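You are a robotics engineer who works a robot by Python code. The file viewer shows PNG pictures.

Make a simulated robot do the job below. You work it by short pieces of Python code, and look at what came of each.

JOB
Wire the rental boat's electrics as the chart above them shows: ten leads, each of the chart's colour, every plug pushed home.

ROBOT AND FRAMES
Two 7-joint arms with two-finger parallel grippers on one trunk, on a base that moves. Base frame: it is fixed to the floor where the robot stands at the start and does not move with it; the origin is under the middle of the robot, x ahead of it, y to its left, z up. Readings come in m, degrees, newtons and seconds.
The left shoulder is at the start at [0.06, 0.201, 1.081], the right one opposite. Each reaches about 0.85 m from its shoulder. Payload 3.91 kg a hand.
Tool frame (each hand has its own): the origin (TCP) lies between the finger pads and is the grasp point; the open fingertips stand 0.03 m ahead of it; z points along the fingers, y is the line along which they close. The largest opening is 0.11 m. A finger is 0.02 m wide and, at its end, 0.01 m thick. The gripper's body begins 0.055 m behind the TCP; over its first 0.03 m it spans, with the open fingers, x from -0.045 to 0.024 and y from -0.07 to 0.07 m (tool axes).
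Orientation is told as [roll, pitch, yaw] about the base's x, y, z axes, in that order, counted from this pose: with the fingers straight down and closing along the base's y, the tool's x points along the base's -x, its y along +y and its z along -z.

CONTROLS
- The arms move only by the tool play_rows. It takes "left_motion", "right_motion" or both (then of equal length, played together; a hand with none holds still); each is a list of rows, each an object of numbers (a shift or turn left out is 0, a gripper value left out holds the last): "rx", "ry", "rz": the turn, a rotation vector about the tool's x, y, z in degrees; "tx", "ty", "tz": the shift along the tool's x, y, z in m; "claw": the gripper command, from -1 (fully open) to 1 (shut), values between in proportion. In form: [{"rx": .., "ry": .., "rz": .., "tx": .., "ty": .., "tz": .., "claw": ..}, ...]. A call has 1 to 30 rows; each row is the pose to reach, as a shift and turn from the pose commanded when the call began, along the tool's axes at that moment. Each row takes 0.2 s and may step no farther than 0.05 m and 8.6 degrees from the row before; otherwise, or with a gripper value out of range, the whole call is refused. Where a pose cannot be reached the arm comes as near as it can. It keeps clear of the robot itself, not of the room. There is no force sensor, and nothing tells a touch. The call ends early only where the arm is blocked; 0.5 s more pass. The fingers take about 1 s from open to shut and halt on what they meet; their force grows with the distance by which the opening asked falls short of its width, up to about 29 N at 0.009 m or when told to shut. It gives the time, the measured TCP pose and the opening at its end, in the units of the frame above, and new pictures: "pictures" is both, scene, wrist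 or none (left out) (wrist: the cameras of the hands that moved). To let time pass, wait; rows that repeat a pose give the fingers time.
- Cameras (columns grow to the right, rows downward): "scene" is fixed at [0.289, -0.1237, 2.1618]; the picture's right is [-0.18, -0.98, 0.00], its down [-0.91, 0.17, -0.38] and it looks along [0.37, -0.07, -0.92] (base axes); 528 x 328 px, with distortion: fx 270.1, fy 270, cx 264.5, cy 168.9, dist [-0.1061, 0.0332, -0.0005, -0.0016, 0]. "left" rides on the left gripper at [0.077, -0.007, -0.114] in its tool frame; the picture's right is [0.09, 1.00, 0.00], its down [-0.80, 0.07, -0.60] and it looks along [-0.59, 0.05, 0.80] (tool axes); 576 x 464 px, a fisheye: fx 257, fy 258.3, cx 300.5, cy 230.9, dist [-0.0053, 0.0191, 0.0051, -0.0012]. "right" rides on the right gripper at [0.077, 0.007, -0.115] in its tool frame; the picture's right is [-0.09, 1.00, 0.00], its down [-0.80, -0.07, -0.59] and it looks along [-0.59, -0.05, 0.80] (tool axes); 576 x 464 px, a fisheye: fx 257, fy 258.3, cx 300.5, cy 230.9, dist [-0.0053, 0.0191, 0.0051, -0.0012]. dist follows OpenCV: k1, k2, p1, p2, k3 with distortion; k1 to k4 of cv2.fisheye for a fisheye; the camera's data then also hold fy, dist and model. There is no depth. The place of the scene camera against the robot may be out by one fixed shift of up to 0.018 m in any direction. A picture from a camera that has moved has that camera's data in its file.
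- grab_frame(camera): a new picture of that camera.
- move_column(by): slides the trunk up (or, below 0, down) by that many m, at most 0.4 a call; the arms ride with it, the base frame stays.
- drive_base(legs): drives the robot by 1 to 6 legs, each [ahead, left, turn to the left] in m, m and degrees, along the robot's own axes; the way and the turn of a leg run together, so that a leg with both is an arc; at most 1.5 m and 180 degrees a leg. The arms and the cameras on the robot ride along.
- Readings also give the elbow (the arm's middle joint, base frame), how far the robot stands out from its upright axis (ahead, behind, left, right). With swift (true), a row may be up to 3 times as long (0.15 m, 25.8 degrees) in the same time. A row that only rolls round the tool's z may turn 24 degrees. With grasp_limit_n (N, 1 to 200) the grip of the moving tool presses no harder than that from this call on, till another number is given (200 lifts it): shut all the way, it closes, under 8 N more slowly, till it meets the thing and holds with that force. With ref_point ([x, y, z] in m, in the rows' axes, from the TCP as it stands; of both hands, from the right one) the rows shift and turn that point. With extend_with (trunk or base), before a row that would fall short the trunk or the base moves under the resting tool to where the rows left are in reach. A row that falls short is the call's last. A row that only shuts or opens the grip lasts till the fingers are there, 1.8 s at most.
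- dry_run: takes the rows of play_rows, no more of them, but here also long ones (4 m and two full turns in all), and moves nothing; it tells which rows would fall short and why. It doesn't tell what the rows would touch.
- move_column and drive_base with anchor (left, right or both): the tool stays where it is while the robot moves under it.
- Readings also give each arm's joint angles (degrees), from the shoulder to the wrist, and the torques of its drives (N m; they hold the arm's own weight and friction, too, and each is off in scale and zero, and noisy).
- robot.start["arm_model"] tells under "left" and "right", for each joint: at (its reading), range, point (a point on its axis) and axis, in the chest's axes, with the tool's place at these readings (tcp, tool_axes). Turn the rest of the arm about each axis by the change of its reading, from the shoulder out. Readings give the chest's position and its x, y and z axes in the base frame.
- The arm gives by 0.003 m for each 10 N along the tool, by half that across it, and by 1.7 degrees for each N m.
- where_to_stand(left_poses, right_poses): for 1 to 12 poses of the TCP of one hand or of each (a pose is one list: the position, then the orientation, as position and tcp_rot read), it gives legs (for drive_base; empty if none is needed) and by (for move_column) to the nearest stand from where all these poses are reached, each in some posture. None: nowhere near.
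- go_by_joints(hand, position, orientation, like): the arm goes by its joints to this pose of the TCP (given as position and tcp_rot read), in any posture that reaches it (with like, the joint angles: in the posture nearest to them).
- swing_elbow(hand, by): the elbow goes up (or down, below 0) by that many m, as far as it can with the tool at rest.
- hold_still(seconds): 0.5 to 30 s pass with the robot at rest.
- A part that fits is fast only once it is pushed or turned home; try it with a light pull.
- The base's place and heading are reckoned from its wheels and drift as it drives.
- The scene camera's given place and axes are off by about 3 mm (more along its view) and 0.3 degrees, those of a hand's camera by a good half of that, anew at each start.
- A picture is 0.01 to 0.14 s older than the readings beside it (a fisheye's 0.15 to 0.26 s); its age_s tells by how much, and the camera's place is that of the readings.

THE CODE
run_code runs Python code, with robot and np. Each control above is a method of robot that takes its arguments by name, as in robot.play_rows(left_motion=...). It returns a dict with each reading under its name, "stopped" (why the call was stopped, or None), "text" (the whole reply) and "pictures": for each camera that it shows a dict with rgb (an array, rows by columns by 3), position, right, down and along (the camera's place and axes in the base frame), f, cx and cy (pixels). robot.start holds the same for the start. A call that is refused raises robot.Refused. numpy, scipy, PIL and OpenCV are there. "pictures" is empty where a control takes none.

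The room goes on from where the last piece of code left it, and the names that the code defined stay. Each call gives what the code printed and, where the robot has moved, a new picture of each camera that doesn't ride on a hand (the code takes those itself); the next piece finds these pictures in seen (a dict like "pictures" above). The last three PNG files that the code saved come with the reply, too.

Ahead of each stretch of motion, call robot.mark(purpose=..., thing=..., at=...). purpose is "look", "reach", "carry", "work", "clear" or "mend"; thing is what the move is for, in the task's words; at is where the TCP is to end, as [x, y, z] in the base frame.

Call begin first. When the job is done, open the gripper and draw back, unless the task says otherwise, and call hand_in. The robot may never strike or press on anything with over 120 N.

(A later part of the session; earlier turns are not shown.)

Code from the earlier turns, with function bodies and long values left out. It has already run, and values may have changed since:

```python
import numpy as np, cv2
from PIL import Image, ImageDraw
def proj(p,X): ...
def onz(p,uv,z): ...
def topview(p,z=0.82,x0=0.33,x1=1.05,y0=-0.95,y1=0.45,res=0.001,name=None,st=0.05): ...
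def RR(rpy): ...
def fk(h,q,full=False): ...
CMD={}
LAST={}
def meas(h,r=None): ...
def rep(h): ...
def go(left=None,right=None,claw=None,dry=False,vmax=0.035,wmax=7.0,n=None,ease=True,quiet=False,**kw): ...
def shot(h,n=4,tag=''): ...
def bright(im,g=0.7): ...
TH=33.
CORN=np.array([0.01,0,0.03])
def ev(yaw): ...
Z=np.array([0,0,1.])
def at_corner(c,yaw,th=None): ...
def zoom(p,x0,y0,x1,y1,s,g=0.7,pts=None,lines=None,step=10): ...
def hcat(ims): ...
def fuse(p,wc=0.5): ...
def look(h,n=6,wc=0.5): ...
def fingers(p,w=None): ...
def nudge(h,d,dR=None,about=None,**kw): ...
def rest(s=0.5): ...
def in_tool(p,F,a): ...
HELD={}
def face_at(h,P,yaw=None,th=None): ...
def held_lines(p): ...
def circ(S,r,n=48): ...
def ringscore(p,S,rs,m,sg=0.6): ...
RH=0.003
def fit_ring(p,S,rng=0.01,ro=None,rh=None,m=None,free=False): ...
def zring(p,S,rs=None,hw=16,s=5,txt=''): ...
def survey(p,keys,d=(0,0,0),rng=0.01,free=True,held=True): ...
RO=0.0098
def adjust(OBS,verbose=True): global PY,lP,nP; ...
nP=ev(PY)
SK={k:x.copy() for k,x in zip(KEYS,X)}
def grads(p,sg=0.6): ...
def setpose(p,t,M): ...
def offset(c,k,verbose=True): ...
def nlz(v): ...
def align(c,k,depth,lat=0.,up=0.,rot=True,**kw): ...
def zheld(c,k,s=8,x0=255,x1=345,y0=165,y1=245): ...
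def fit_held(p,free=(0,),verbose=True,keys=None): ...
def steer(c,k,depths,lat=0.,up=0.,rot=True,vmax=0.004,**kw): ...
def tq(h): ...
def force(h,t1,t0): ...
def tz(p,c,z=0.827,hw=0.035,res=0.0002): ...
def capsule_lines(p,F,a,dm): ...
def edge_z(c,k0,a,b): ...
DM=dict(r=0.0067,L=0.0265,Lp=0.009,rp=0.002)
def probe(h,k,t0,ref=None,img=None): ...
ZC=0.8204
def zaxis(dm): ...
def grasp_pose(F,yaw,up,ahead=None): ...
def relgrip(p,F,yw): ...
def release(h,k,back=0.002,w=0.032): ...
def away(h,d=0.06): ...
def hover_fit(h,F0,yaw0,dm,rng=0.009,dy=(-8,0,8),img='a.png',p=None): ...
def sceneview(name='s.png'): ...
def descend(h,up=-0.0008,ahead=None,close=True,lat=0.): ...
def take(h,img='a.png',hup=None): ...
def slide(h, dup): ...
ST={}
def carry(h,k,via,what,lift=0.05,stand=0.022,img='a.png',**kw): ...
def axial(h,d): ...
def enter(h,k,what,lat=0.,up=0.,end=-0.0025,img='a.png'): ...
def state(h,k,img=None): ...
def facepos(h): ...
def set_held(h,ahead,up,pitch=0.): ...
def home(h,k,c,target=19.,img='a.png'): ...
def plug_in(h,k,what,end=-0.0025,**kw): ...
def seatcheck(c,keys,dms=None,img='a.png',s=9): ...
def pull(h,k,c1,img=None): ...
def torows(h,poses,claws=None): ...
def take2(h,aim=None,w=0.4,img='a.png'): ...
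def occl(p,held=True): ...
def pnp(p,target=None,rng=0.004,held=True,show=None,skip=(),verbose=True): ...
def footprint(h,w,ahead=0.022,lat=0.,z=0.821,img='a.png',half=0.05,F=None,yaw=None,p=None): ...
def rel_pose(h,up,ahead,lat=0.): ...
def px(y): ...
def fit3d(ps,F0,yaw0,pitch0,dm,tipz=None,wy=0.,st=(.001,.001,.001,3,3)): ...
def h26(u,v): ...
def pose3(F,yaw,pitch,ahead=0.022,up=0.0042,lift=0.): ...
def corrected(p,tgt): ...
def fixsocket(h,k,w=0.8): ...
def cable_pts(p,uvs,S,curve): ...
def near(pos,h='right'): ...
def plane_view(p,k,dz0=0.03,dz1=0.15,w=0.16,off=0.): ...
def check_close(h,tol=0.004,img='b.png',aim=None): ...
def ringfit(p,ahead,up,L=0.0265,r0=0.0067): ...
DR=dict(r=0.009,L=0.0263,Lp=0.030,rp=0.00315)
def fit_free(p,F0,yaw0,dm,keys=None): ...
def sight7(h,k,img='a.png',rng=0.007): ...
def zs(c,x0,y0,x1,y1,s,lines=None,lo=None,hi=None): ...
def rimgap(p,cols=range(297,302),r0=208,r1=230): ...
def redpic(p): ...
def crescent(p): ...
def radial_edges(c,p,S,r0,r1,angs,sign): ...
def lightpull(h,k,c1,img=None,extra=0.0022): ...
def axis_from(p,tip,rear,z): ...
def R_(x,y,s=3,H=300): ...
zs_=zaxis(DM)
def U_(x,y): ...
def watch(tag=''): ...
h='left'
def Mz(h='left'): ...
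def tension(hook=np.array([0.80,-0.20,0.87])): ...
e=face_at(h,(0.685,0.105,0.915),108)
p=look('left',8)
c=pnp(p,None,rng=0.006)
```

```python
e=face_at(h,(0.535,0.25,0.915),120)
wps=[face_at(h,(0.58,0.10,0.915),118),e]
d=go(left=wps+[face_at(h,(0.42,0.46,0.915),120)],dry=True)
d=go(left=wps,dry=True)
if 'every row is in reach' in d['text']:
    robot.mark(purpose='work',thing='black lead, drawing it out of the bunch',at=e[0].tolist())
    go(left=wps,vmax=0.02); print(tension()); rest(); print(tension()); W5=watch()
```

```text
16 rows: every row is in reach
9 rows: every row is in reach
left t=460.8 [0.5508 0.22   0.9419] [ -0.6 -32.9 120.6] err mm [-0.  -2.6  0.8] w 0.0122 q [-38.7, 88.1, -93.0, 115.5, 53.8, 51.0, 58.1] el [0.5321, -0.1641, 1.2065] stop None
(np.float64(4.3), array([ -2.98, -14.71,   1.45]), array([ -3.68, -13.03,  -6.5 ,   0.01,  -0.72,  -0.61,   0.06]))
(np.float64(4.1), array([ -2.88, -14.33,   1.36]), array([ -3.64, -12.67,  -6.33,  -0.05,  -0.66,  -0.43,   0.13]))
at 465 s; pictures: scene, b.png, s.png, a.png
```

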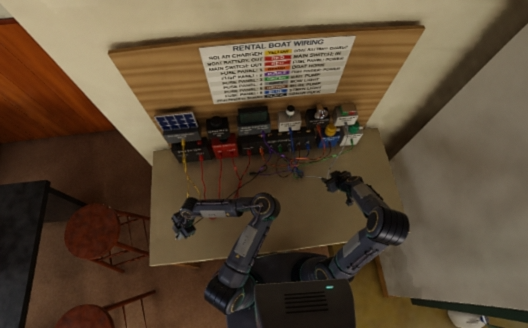

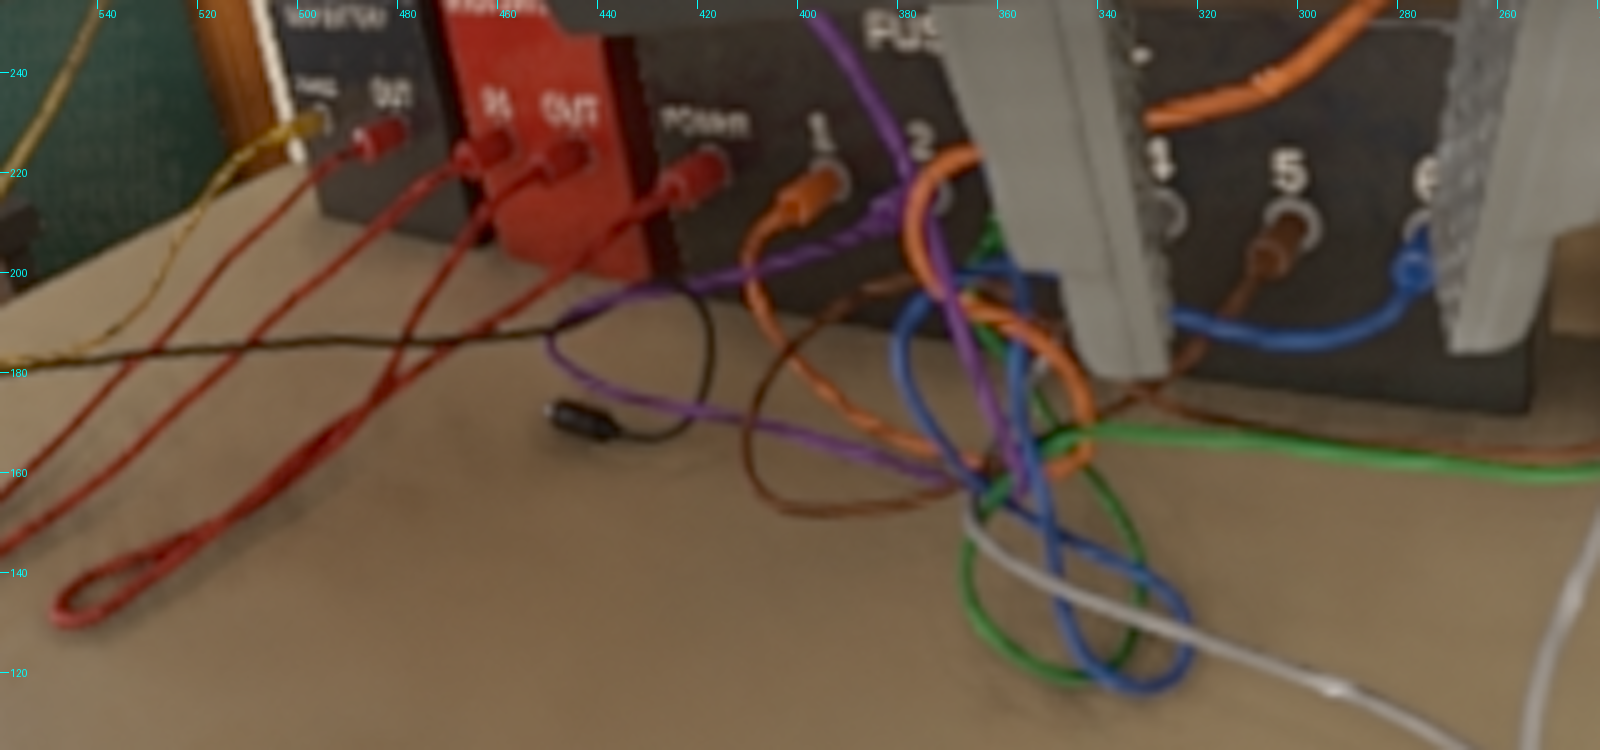

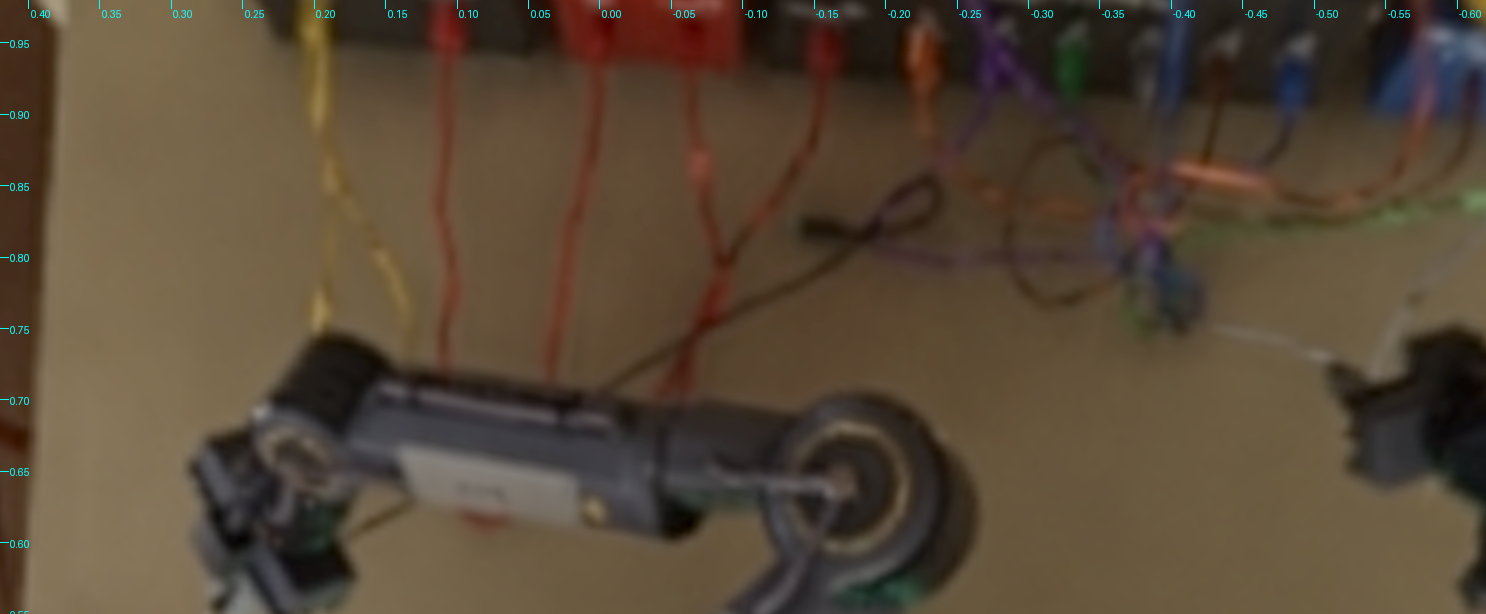

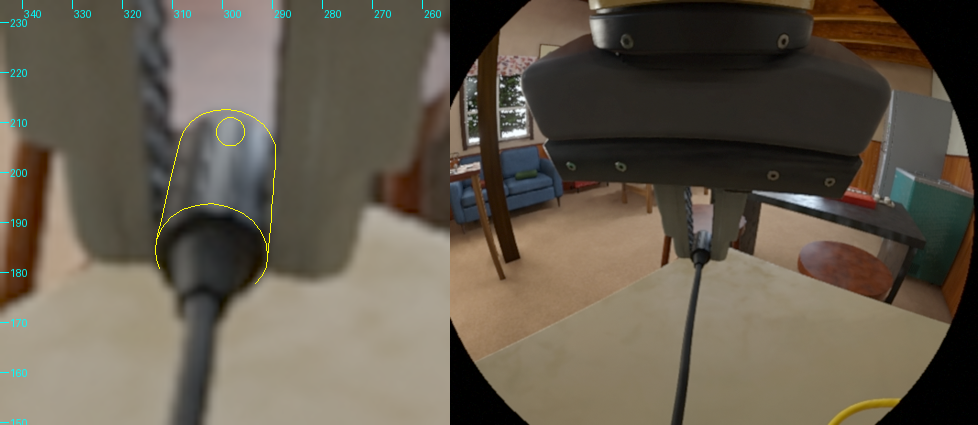

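```python
e=face_at(h,(0.43,0.335,0.935),127)
d=go(left=[e,face_at(h,(0.36,0.42,0.95),127)],dry=True)
d=go(left=[e],dry=True)
if 'every row is in reach' in d['text']:
    robot.mark(purpose='work',thing='black lead, drawing it out of the bunch',at=e[0].tolist())
    go(left=[e],vmax=0.016); print(tension()); rest(); print(tension()); W6=watch()
```

```text
9 rows: every row is in reach
6 rows: every row is in reach
left t=468.9 [0.4487 0.3076 0.9586] [ -0.4 -33.  127.5] err mm [-0.4 -2.1 -2.5] w 0.0122 q [-23.7, 75.8, -96.4, 123.5, 56.9, 39.4, 39.5] el [0.5702, -0.0633, 1.2473] stop None
(np.float64(1.3), array([  1.6 , -13.67,   0.38]), array([ -4.34, -11.23,  -5.41,  -0.78,  -0.14,  -0.55,   0.16]))
(np.float64(2.7), array([  1.55, -13.51,   0.8 ]), array([ -3.89, -11.25,  -5.47,  -0.84,  -0.29,  -0.51,   0.08]))
at 470 s; pictures: scene, b.png, s.png, a.png
```

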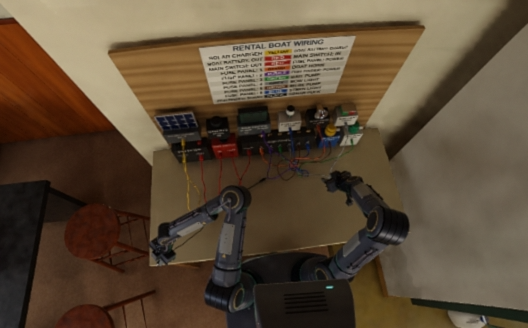

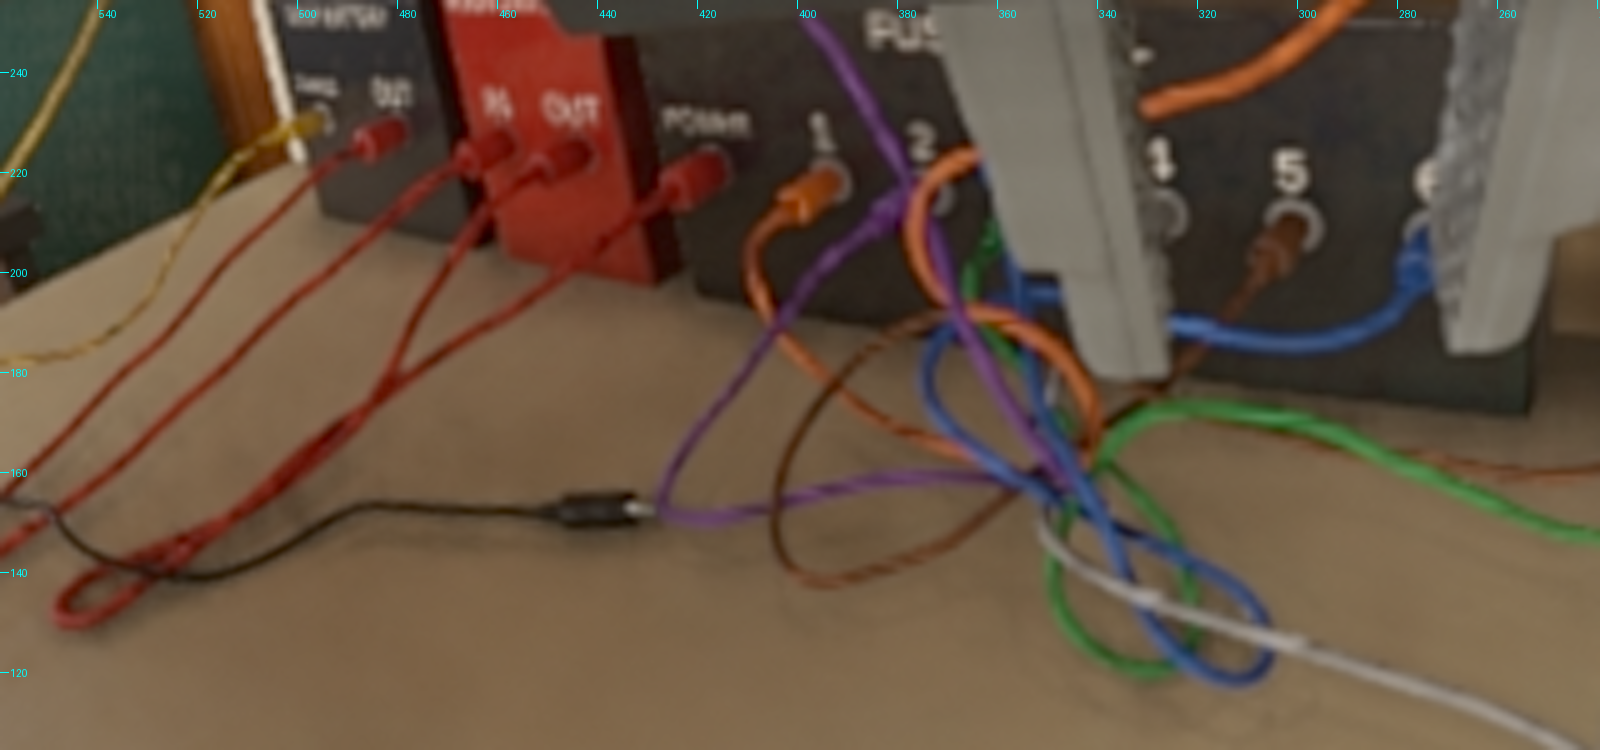

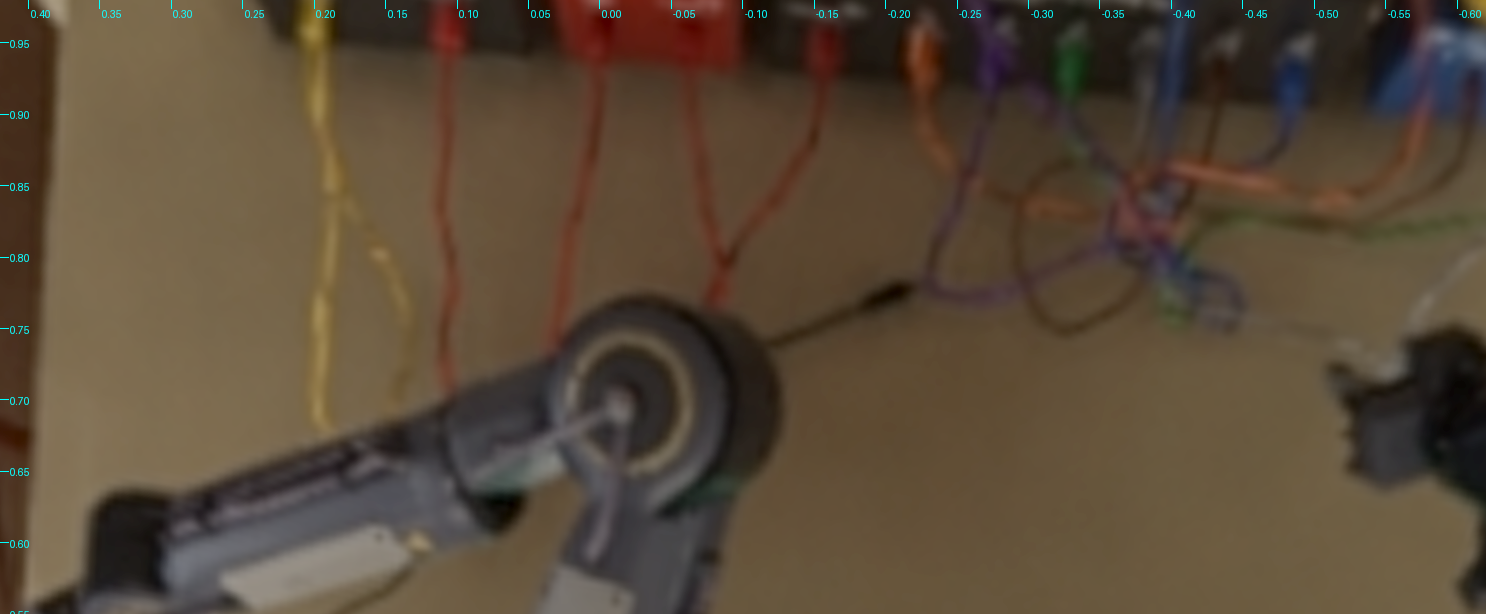

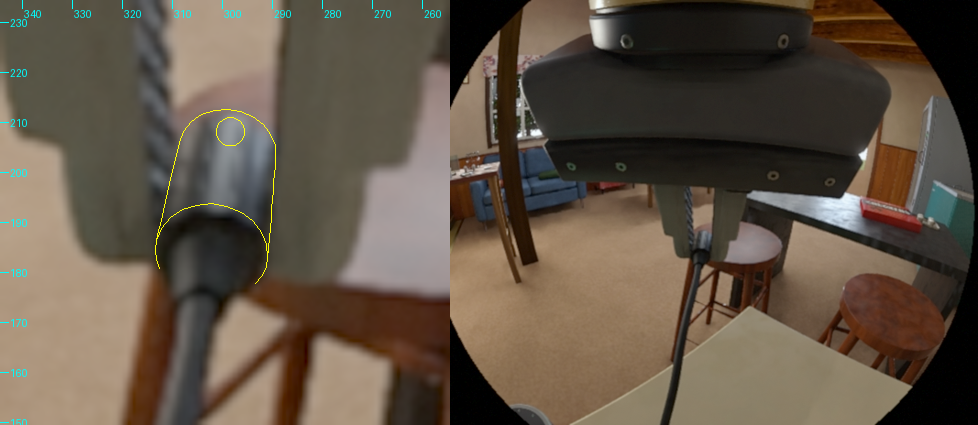

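```python
h='left'; k='puck'
HELD[h]['F'][1]=0.0003
c=carry(h,k,[(0.50,0.22,1.08,95),(0.60,0.06,1.14,45),(0.76,-0.01,1.10,5),(0.85,-0.017,1.07,-3)],'black lead to SONAR PUCK SIGNAL',lift=0,stand=0.026)
if c is not None:
    p=look(h,10); c2=dict(c,f32=p['f32']); [c2.pop(q) for q in list(c2) if q.startswith('g0') or q.startswith('g1')]
    hcat([zs(c2,278,160,324,236,10),zs(c2,278,160,324,236,10,lines=held_lines(c)+[proj(c,circ(SK[k],r)) for r in (RO,RH)])]).save('c.png')
    seatcheck(c2,['solar','fiR','swO','fP','f2'],{'swO':DR,'fP':DR},'b.png',s=6); fit_held(p,(1,2,3))
```

```text
25 rows: every row is in reach
left t=475.0 [ 0.887  -0.0188  1.0954] [  0.3 -33.2  -2.8] err mm [ 0.2 -2.2  1.1] w 0.0122 q [-43.3, 61.0, -69.7, 72.6, 52.2, 44.3, -28.4] el [0.4851, -0.1057, 1.343] stop None
pnp d [-2.2 -2.1 -0.3] [-0.02  0.02 -0.19] sd [0.3 0.2 0.2] puck(0.0,-0.0) fiL(-0.0,-0.0) fiR(-0.1,0.1) f4(-0.1,-0.0) stern(0.3,0.1) batL(-0.2,0.1) f3(0.4,-0.1) solar(0.2,-0.1) f2(0.1,-0.2)
face-socket (in,left,up) mm [-24.22   0.28   1.94] yaw,pitch [-0.18  0.2 ]
held fit (0, 1) [-2.   -0.06] sc 0.93 (from 0.83)
held fit (0, 1, 3) [-0.55 -0.    1.92] sc 0.94 (from 0.83)
solar face at -1.4 mm, sc 1.11
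fiR face at 0.2 mm, sc 1.05
swO face at 1.4 mm, sc 0.74
fP face at 0.8 mm, sc 1.29
f2 face at 2.4 mm, sc 1.04
held fit (1, 2, 3) [ 0.05 -0.23  2.08] sc 0.93 (from 0.82)
at 476 s; pictures: scene, a.png, c.png, b.png
```

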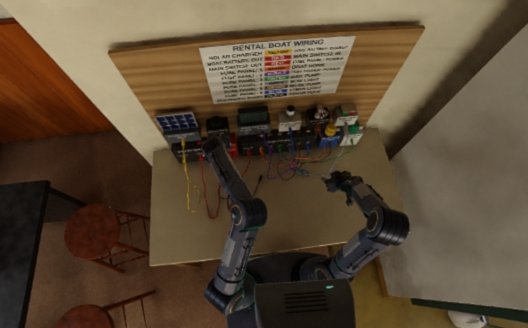

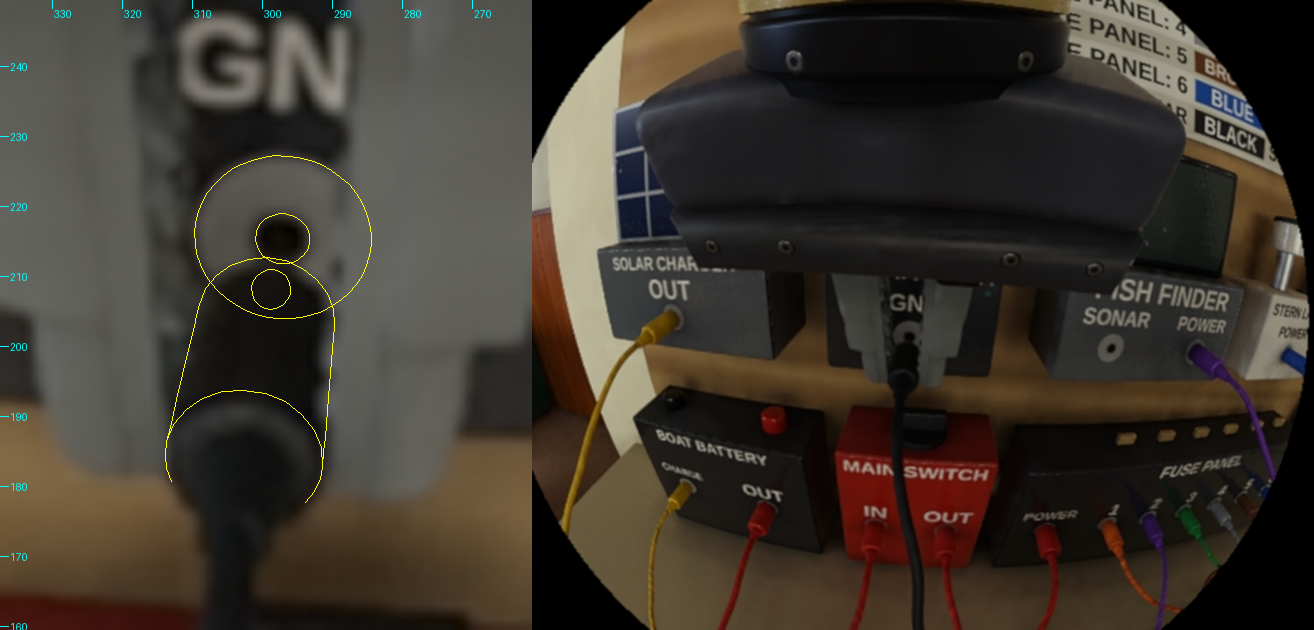

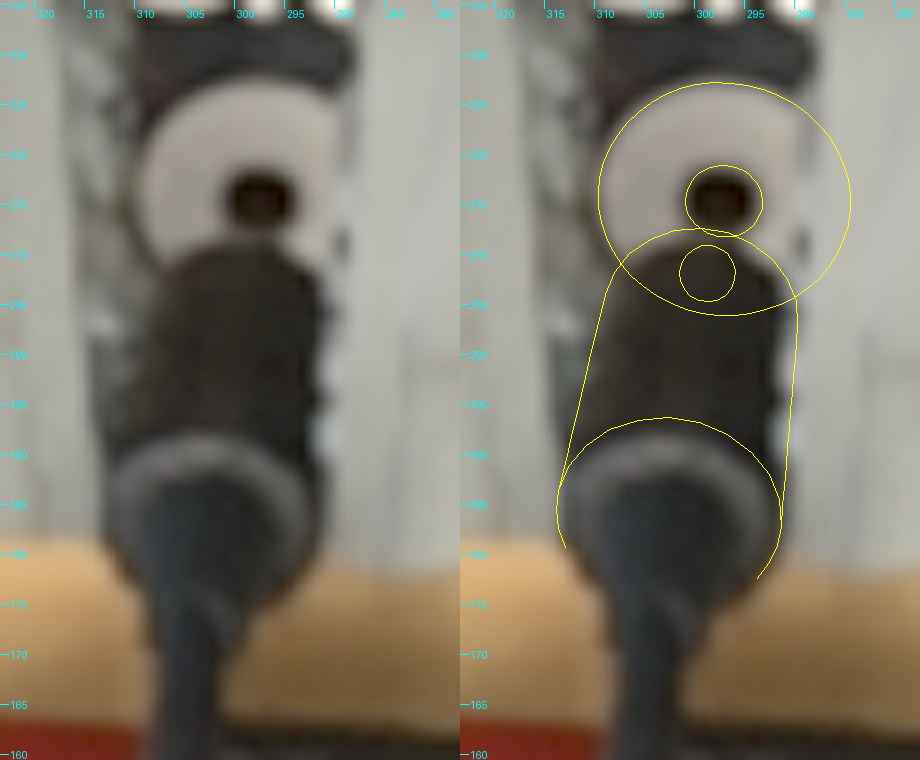

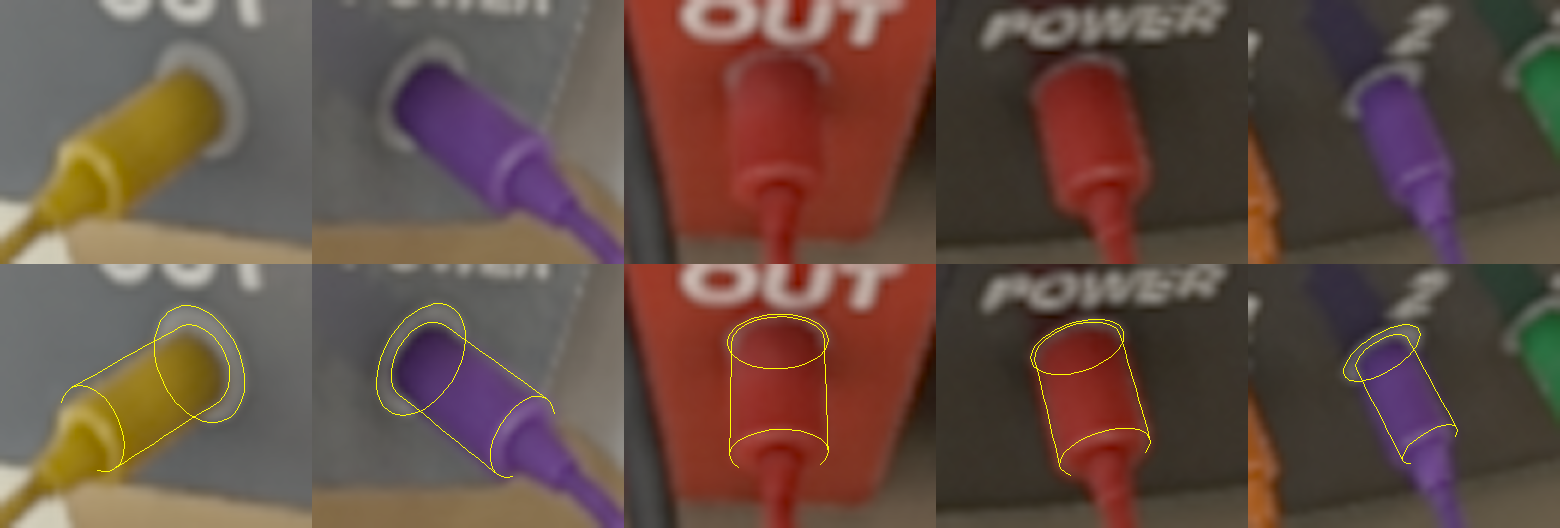

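```python
set_held(h,0.0221,0.0043); HELD[h]['F'][1]=0.0003; offset(ST[h]['c'],k)
c=enter(h,k,'black lead to SONAR PUCK SIGNAL',end=-0.003); p=look(h,8); print((CMD[h][0]-meas(h)[0])*1e3)
hcat([zs(ST[h]['c'],280,160,322,232,10),zs(dict(c,f32=p['f32']),280,160,322,232,10),zs(dict(c,f32=p['f32']),280,160,322,232,10,lines=held_lines(c)+[proj(c,circ(SK[k],r)) for r in (RO,RH)])]).save('a.png')
```

```text
face-socket (in,left,up) mm [-25.82   0.29   1.73] yaw,pitch [-0.18  0.2 ]
left t=476.7 [ 0.9075 -0.0192  1.093 ] [  0.3 -33.   -3.2] err mm [-2.2 -1.   0.4] w 0.0122 q [-39.7, 63.3, -68.8, 66.2, 51.7, 46.5, -26.3] el [0.5022, -0.1009, 1.3299] stop None
face-socket [-5.9   0.39 -1.71] ang [-0.04  0.02] force [ 4.5 -1.3 -1.1] n 7 slip [-0.14 -0.35]
[ 2.161   0.9555 -0.3699]
at 477 s; pictures: scene, a.png
```

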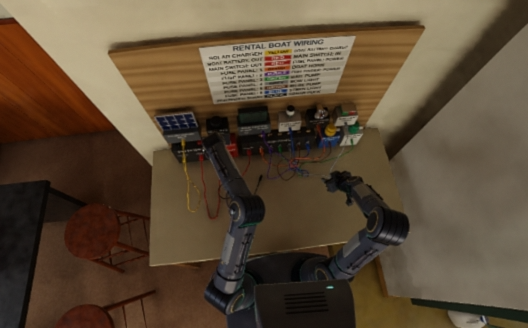

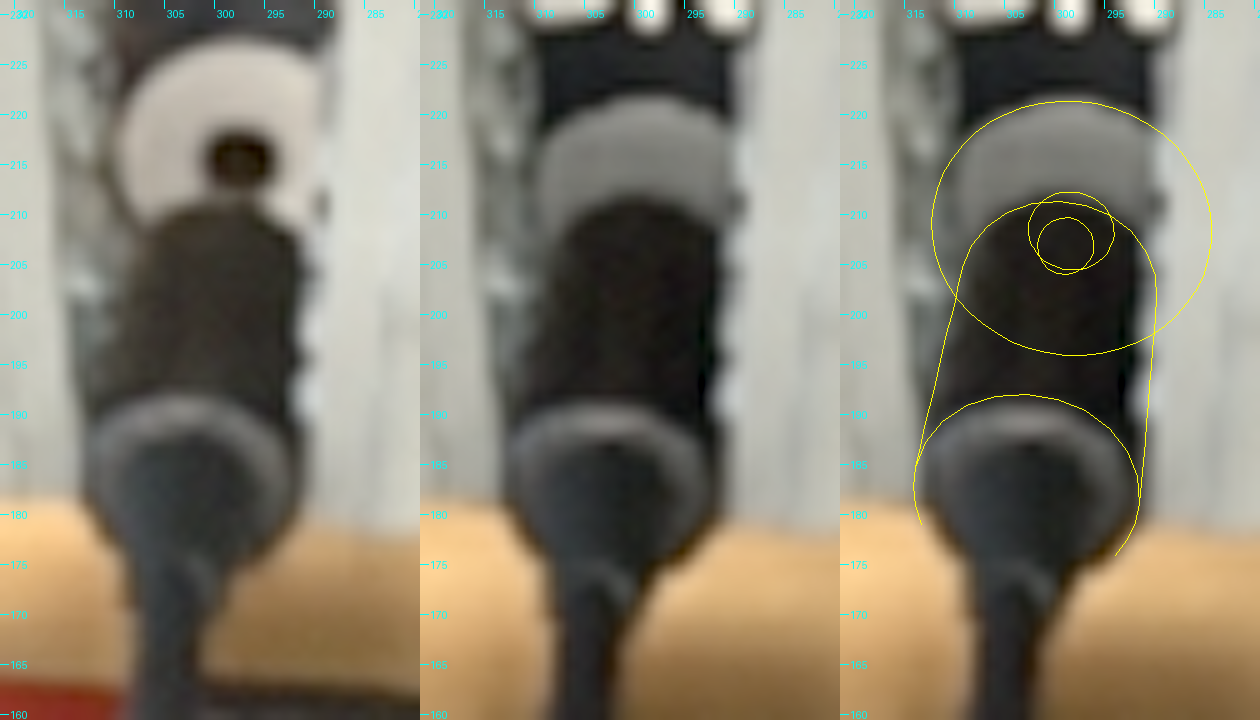

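```python
slide(h,0.0005); HELD[h]['F'][1]=0.0003
p0,R0_=CMD[h]; P=[(p0+0.0011*Z,R0_),(p0+0.0011*Z+0.003*nP,R0_)]
r=robot.play_rows(left_motion=torows(h,P)); LAST['r']=r; CMD[h]=P[-1]; rest(); cA=c; c=state(h,k); pA=p; p=look(h,8); print((CMD[h][0]-meas(h)[0])*1e3)
hcat([zs(dict(cA,f32=pA['f32']),280,160,322,232,10),zs(dict(c,f32=p['f32']),280,160,322,232,10),zs(dict(c,f32=p['f32']),280,160,322,232,10,lines=held_lines(c)+[proj(c,circ(SK[k],r)) for r in (RO,RH)])]).save('a.png')
```

```text
held [21.2  0.   4.8]
face-socket [-5.04  0.24 -1.1 ] ang [ 0.16 -0.4 ] force [ 7.4 -1.2  0.4] n 6 slip [-0.07 -0.42]
[3.8564 0.89   0.0301]
at 479 s; pictures: scene, a.png
```

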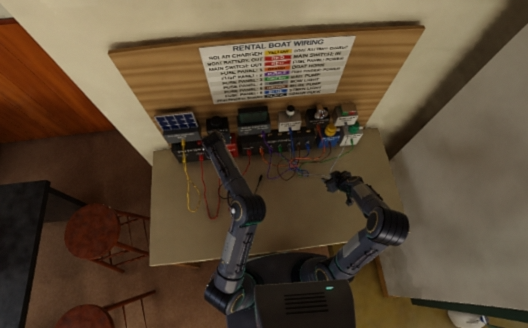

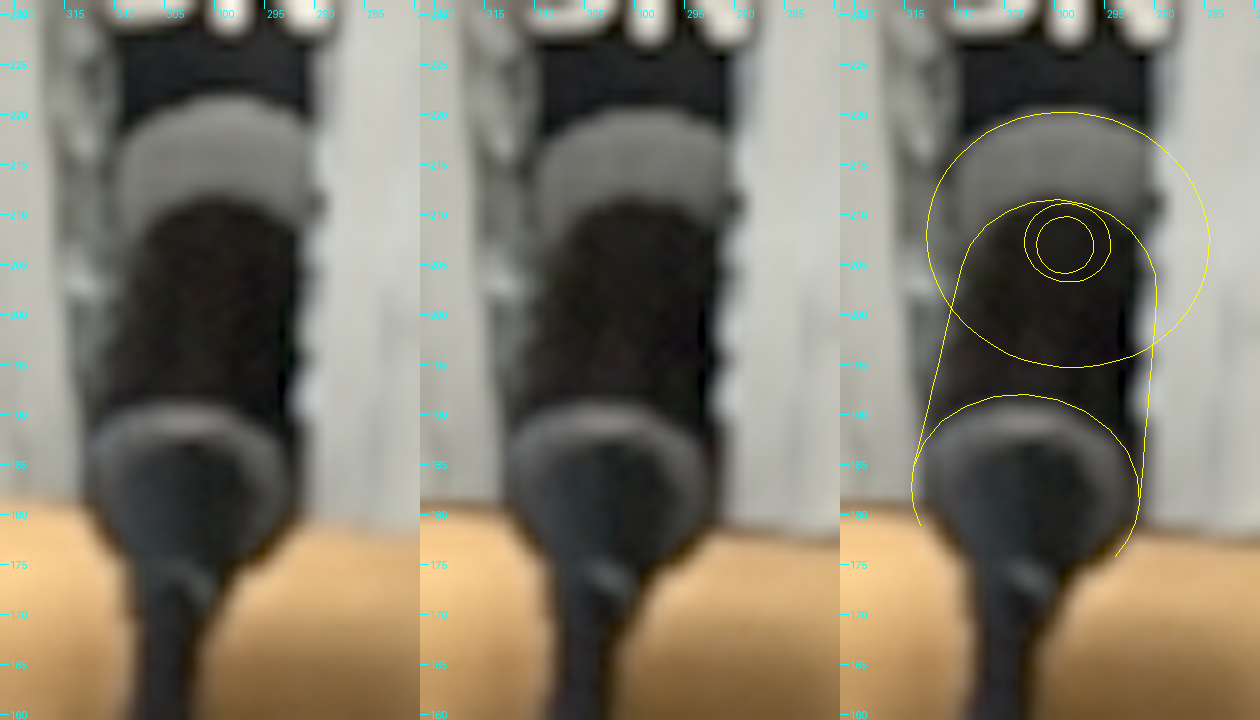

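```python
nudge(h,0.0065*nP+0.0003*Z,ease=False,n=3,quiet=True); rest(); c1=state(h,k); p1=look(h,8); ims=[zs(dict(c1,f32=p1['f32']),280,160,322,232,10)]
if c1['force'][0]<12:
    nudge(h,(0.0005+(15.5-c1['force'][0])*0.00045+max(0,-(c1['o'][0]+2.1*c1['o'][2])))*nP,ease=False,n=2,quiet=True); rest(); c1=state(h,k); p2=look(h,8); ims.append(zs(dict(c1,f32=p2['f32']),280,160,322,232,10))
print((CMD[h][0]-meas(h)[0])*1e3); hcat(ims).save('a.png')
```

```text
face-socket [-0.24  0.3  -0.96] ang [ 0.04 -0.76] force [12.2 -0.5 -0.8] n 7 slip [ 0.   -0.73]
[ 4.8465  0.8315 -0.6699]
at 480 s; pictures: scene, a.png
```

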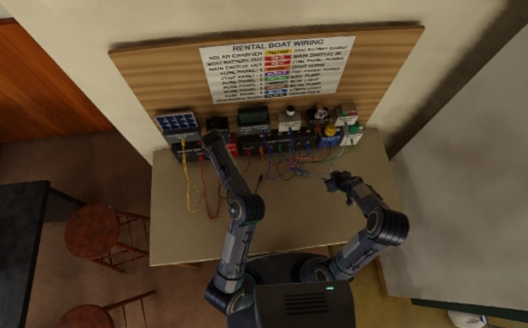

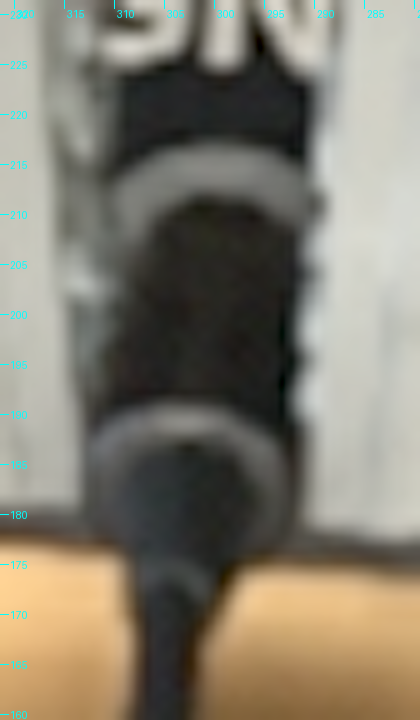

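```python
def cres2(p): return p['f32'][207:222,298:302].mean((1,2)).round(0)
nudge(h,0.003*nP+0.0003*Z,ease=False,n=2,quiet=True); rest(); c2=state(h,k); p2=look(h,8); print((CMD[h][0]-meas(h)[0])*1e3); print(cres2(p1),cres2(p2),sep='\n')
hcat([zs(dict(c1,f32=q['f32']),280,160,322,232,10) for q in (p1,p2)]).save('a.png')
```

```text
face-socket [ 0.11  0.29 -0.56] ang [ 0.14 -1.47] force [17.7 -0.3  4.9] n 6 slip [ 0.18 -0.27]
[6.2419 1.166  0.8301]
[ 5.  4.  4.  3.  5. 13. 24. 29. 30. 24. 13.  5.  4.  4.  4.]
[ 4.  3.  3.  3.  6. 15. 24. 28. 27. 19.  6.  3.  4.  4.  4.]
at 482 s; pictures: scene, a.png
```

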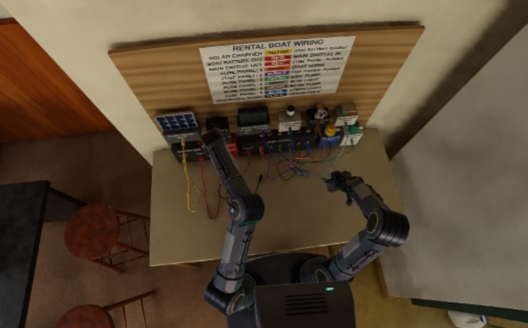

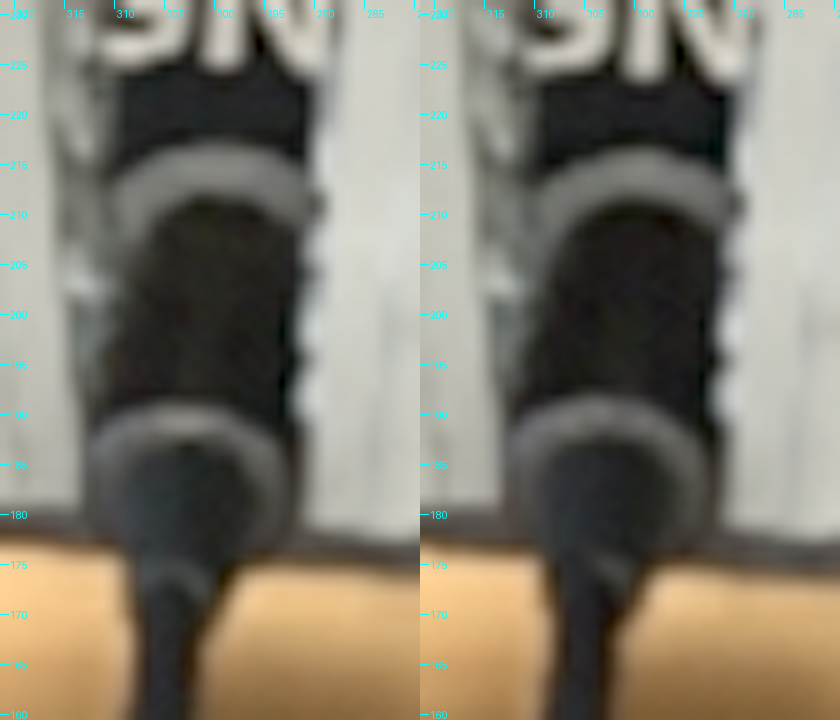

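```python
c3=lightpull(h,k,c2,extra=0.003); p3=look(h,8); print(cres2(p3))
Rw=look('right',10); ps=shot('scene',6)
zoom(Rw,330,90,560,255,6,g=0.65,step=20).save('b.png'); bright(topview(ps,z=0.825,x0=0.55,x1=0.98,y0=-0.52,y1=0.25,res=0.0006),0.75).save('s.png')
```

```text
face-socket [ 0.02  0.32 -0.45] ang [0.14 0.25] force [-5.  -0.6  2.5] n 5 slip [-0.04  0.25]
moved under the pull -0.09 mm
[ 5.  5.  4.  3.  7. 16. 25. 28. 28. 21.  7.  3.  4.  5.  5.]
at 483 s; pictures: scene, b.png, s.png
```

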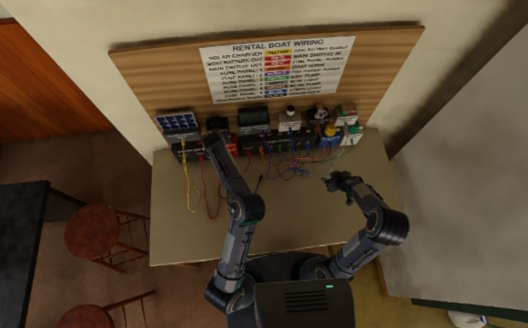

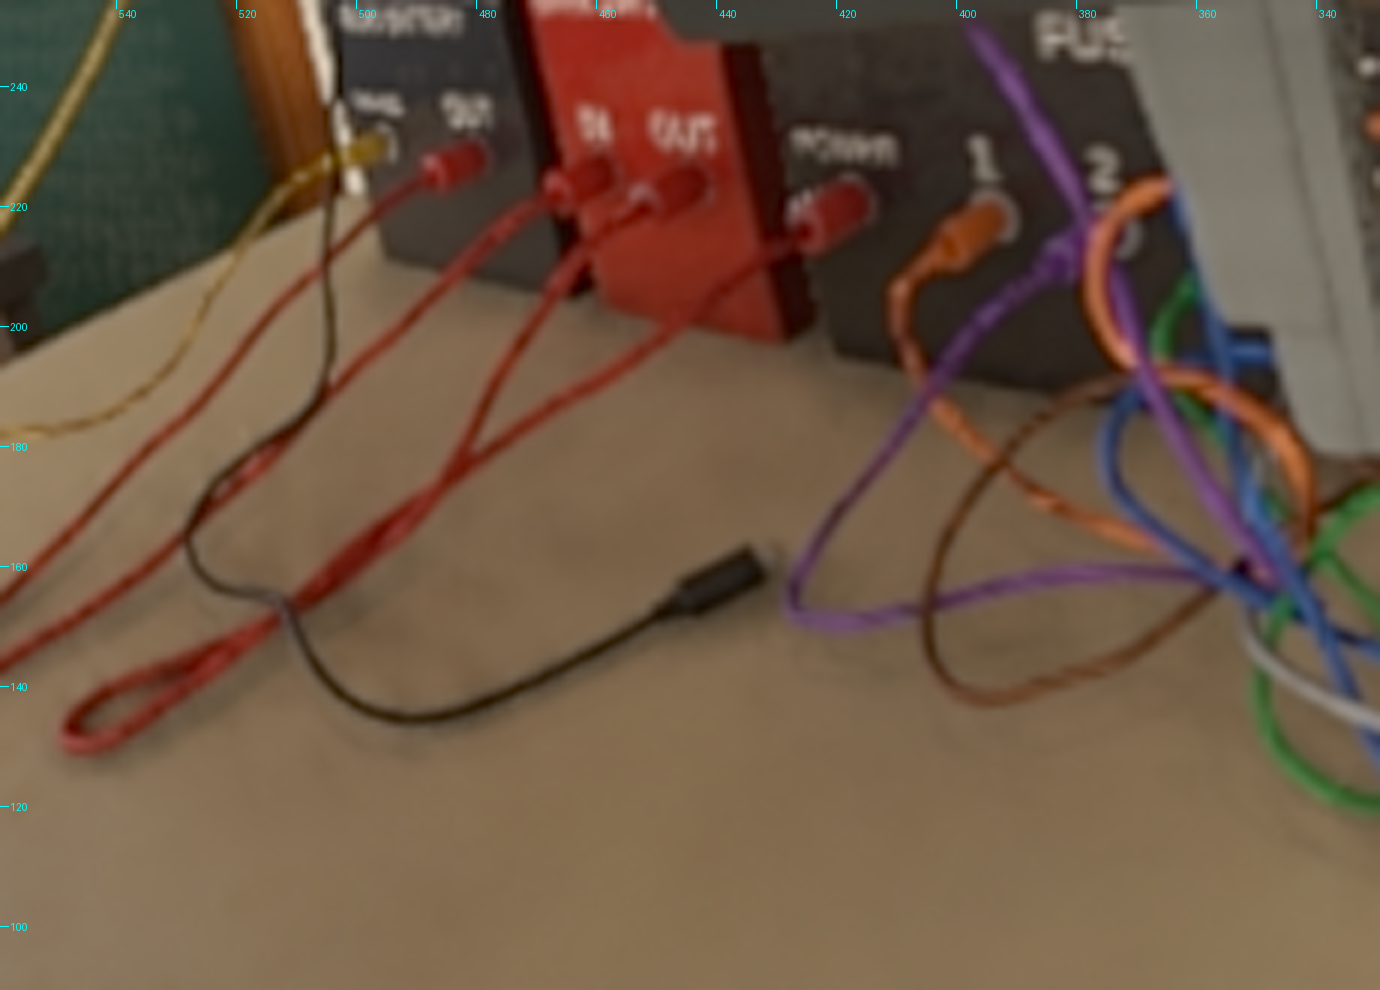

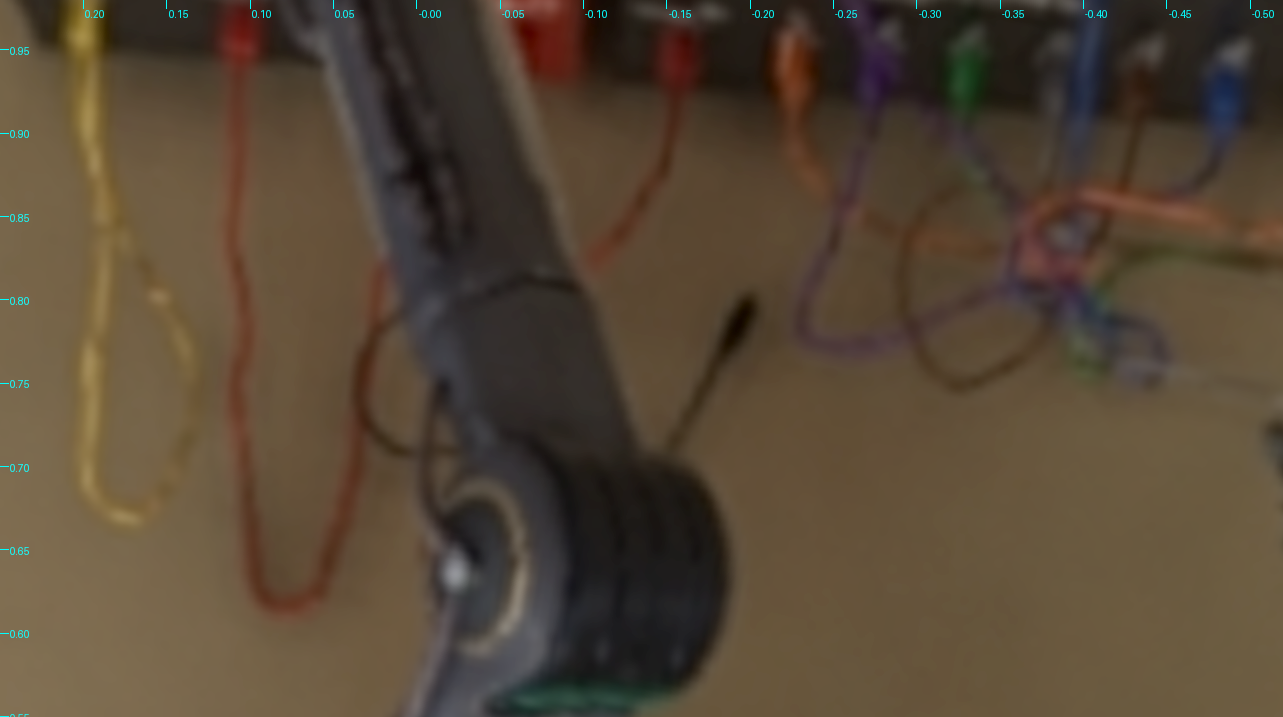

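```python
h='left'
def V_(x,y): return np.array([560-x/6-0.5,255-y/6-0.5])
a=onz(Rw,V_(757,563),zs_); b=onz(Rw,V_(683,600),zs_); d=a-b; print(a,b,np.degrees(np.arctan2(d[1],d[0])))
F0=np.array([0.805,-0.198,zs_]); yw=-27
hov=at_corner(np.array([F0[0],F0[1],ZC+0.045])-0.04*ev(yw),yw)
robot.mark(purpose='clear',thing='black lead at SONAR PUCK SIGNAL',at=away(h)[0].tolist())
release(h,'puck',back=0.002,w=0.03)
wps=[away(h,0.06),at_corner((0.78,-0.13,1.06),-15),hov]
d=go(left=wps,dry=True)
if 'every row is in reach' in d['text']:
    robot.mark(purpose='reach',thing='black lead, plug for FISH FINDER SONAR',at=hov[0].tolist())
    go(left=wps); rest()
    hover_fit(h,F0,yw,DM,rng=0.009)
```

```text
[ 0.8074 -0.1914  0.8247] [ 0.7834 -0.1806  0.8247] -24.094634604727183
open 0.0303
14 rows: every row is in reach
left t=488.5 [ 0.7633 -0.1773  0.8964] [  0.1 -33.  -27. ] err mm [ 1.  -1.1  0.4] w 0.0303 q [-23.9, 58.4, -7.9, 98.1, 68.8, -7.0, -81.2] el [0.5309, -0.0205, 1.332] stop None
plug [ 0.8068 -0.1946  0.8247] -27.4 sc 0.96 ahead,left,up,dyaw [39.   4.3 44.8 -0.3]
at 489 s; pictures: scene, a.png
```

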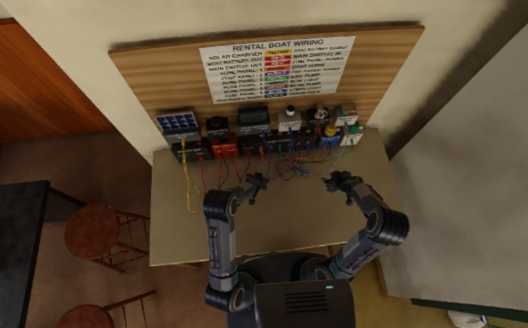

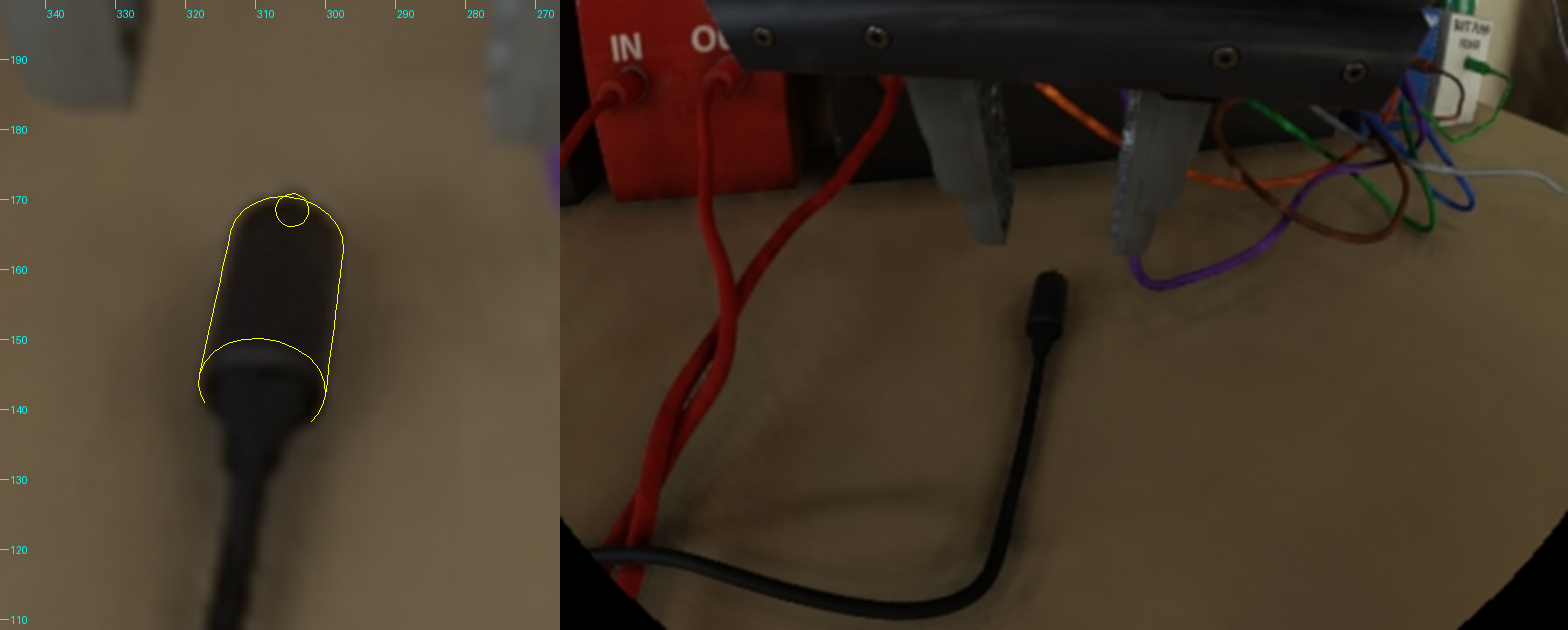

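```python
h='left'; k='fiL'
descend(h,up=-0.0005,ahead=0.023,close=True); rest()
p=take2(h,0.022,img='b.png'); fit_held(p,(0,1)); Lg2=p
B=RR([0,-TH,0]).T; ah=(B.T@(HELD[h]['F']-CORN))[0]
if 0.0195<ah<0.026 and 0.009<LAST['r']['left_grip_width']<0.014:
    HELD[h]['F'][1]=0.0003
    c=carry(h,k,[(0.80,-0.165,0.99,-12),(0.85,-0.145,1.062,-3)],'black lead to FISH FINDER SONAR',lift=0.04,stand=0.02)
    if c is not None:
        p=look(h,10); c2=dict(c,f32=p['f32']); [c2.pop(q) for q in list(c2) if q.startswith('g0') or q.startswith('g1')]
        hcat([zs(c2,278,160,324,236,10),zs(c2,278,160,324,236,10,lines=held_lines(c)+[proj(c,circ(SK[k],r)) for r in (RO,RH)])]).save('c.png'); fit_held(p,(1,2,3))
```

```text
force [-1.3  0.  -1. ]
left t=490.9 [ 0.7785 -0.1821  0.8505] [  0.1 -33.4 -27.5] err mm [ 0.  -2.5 -0.2] w 0.0125 q [-16.0, 65.8, -0.1, 92.7, 59.2, -12.0, -78.0] el [0.5668, -0.0015, 1.2828] stop None
force [ 0.   1.9 -1. ]
held: face from corner [24.8  0.   4.2] corner z 0.8201 sc 0.52
held [24.2  0.   4.5]
held fit (0, 1) [0.33 0.33] sc 0.56 (from 0.54)
11 rows: every row is in reach
left t=494.7 [ 0.8855 -0.1431  1.0941] [  0.1 -33.4  -3.5] err mm [ 1.2 -0.4 -0. ] w 0.0124 q [-52.5, 70.8, -73.4, 65.7, 52.5, 48.0, -12.8] el [0.4658, -0.1694, 1.3149] stop None
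pnp d [-2.3 -1.7  0.1] [-0.02  0.02 -0.14] sd [0.3 0.3 0.2] fiL(-0.2,0.1) batL(-0.1,-0.1) f3(0.2,0.1) fiR(-0.3,0.0) solar(-0.1,0.2) f5(0.2,0.0) stern(0.1,-0.1) horn(-0.1,0.4) f2(0.1,-0.2) f1(0.1,-0.2) puck(0.2,-0.2)
face-socket (in,left,up) mm [-18.95   1.85   0.95] yaw,pitch [-0.33  0.41]
held fit (0, 1) [-2.81 -0.18] sc 0.89 (from 0.74)
held fit (0, 1, 3) [-1.3  -0.16  2.36] sc 0.90 (from 0.74)
held fit (1, 2, 3) [-0.08 -0.57  2.7 ] sc 0.88 (from 0.73)
at 495 s; pictures: scene, b.png, a.png, c.png
```

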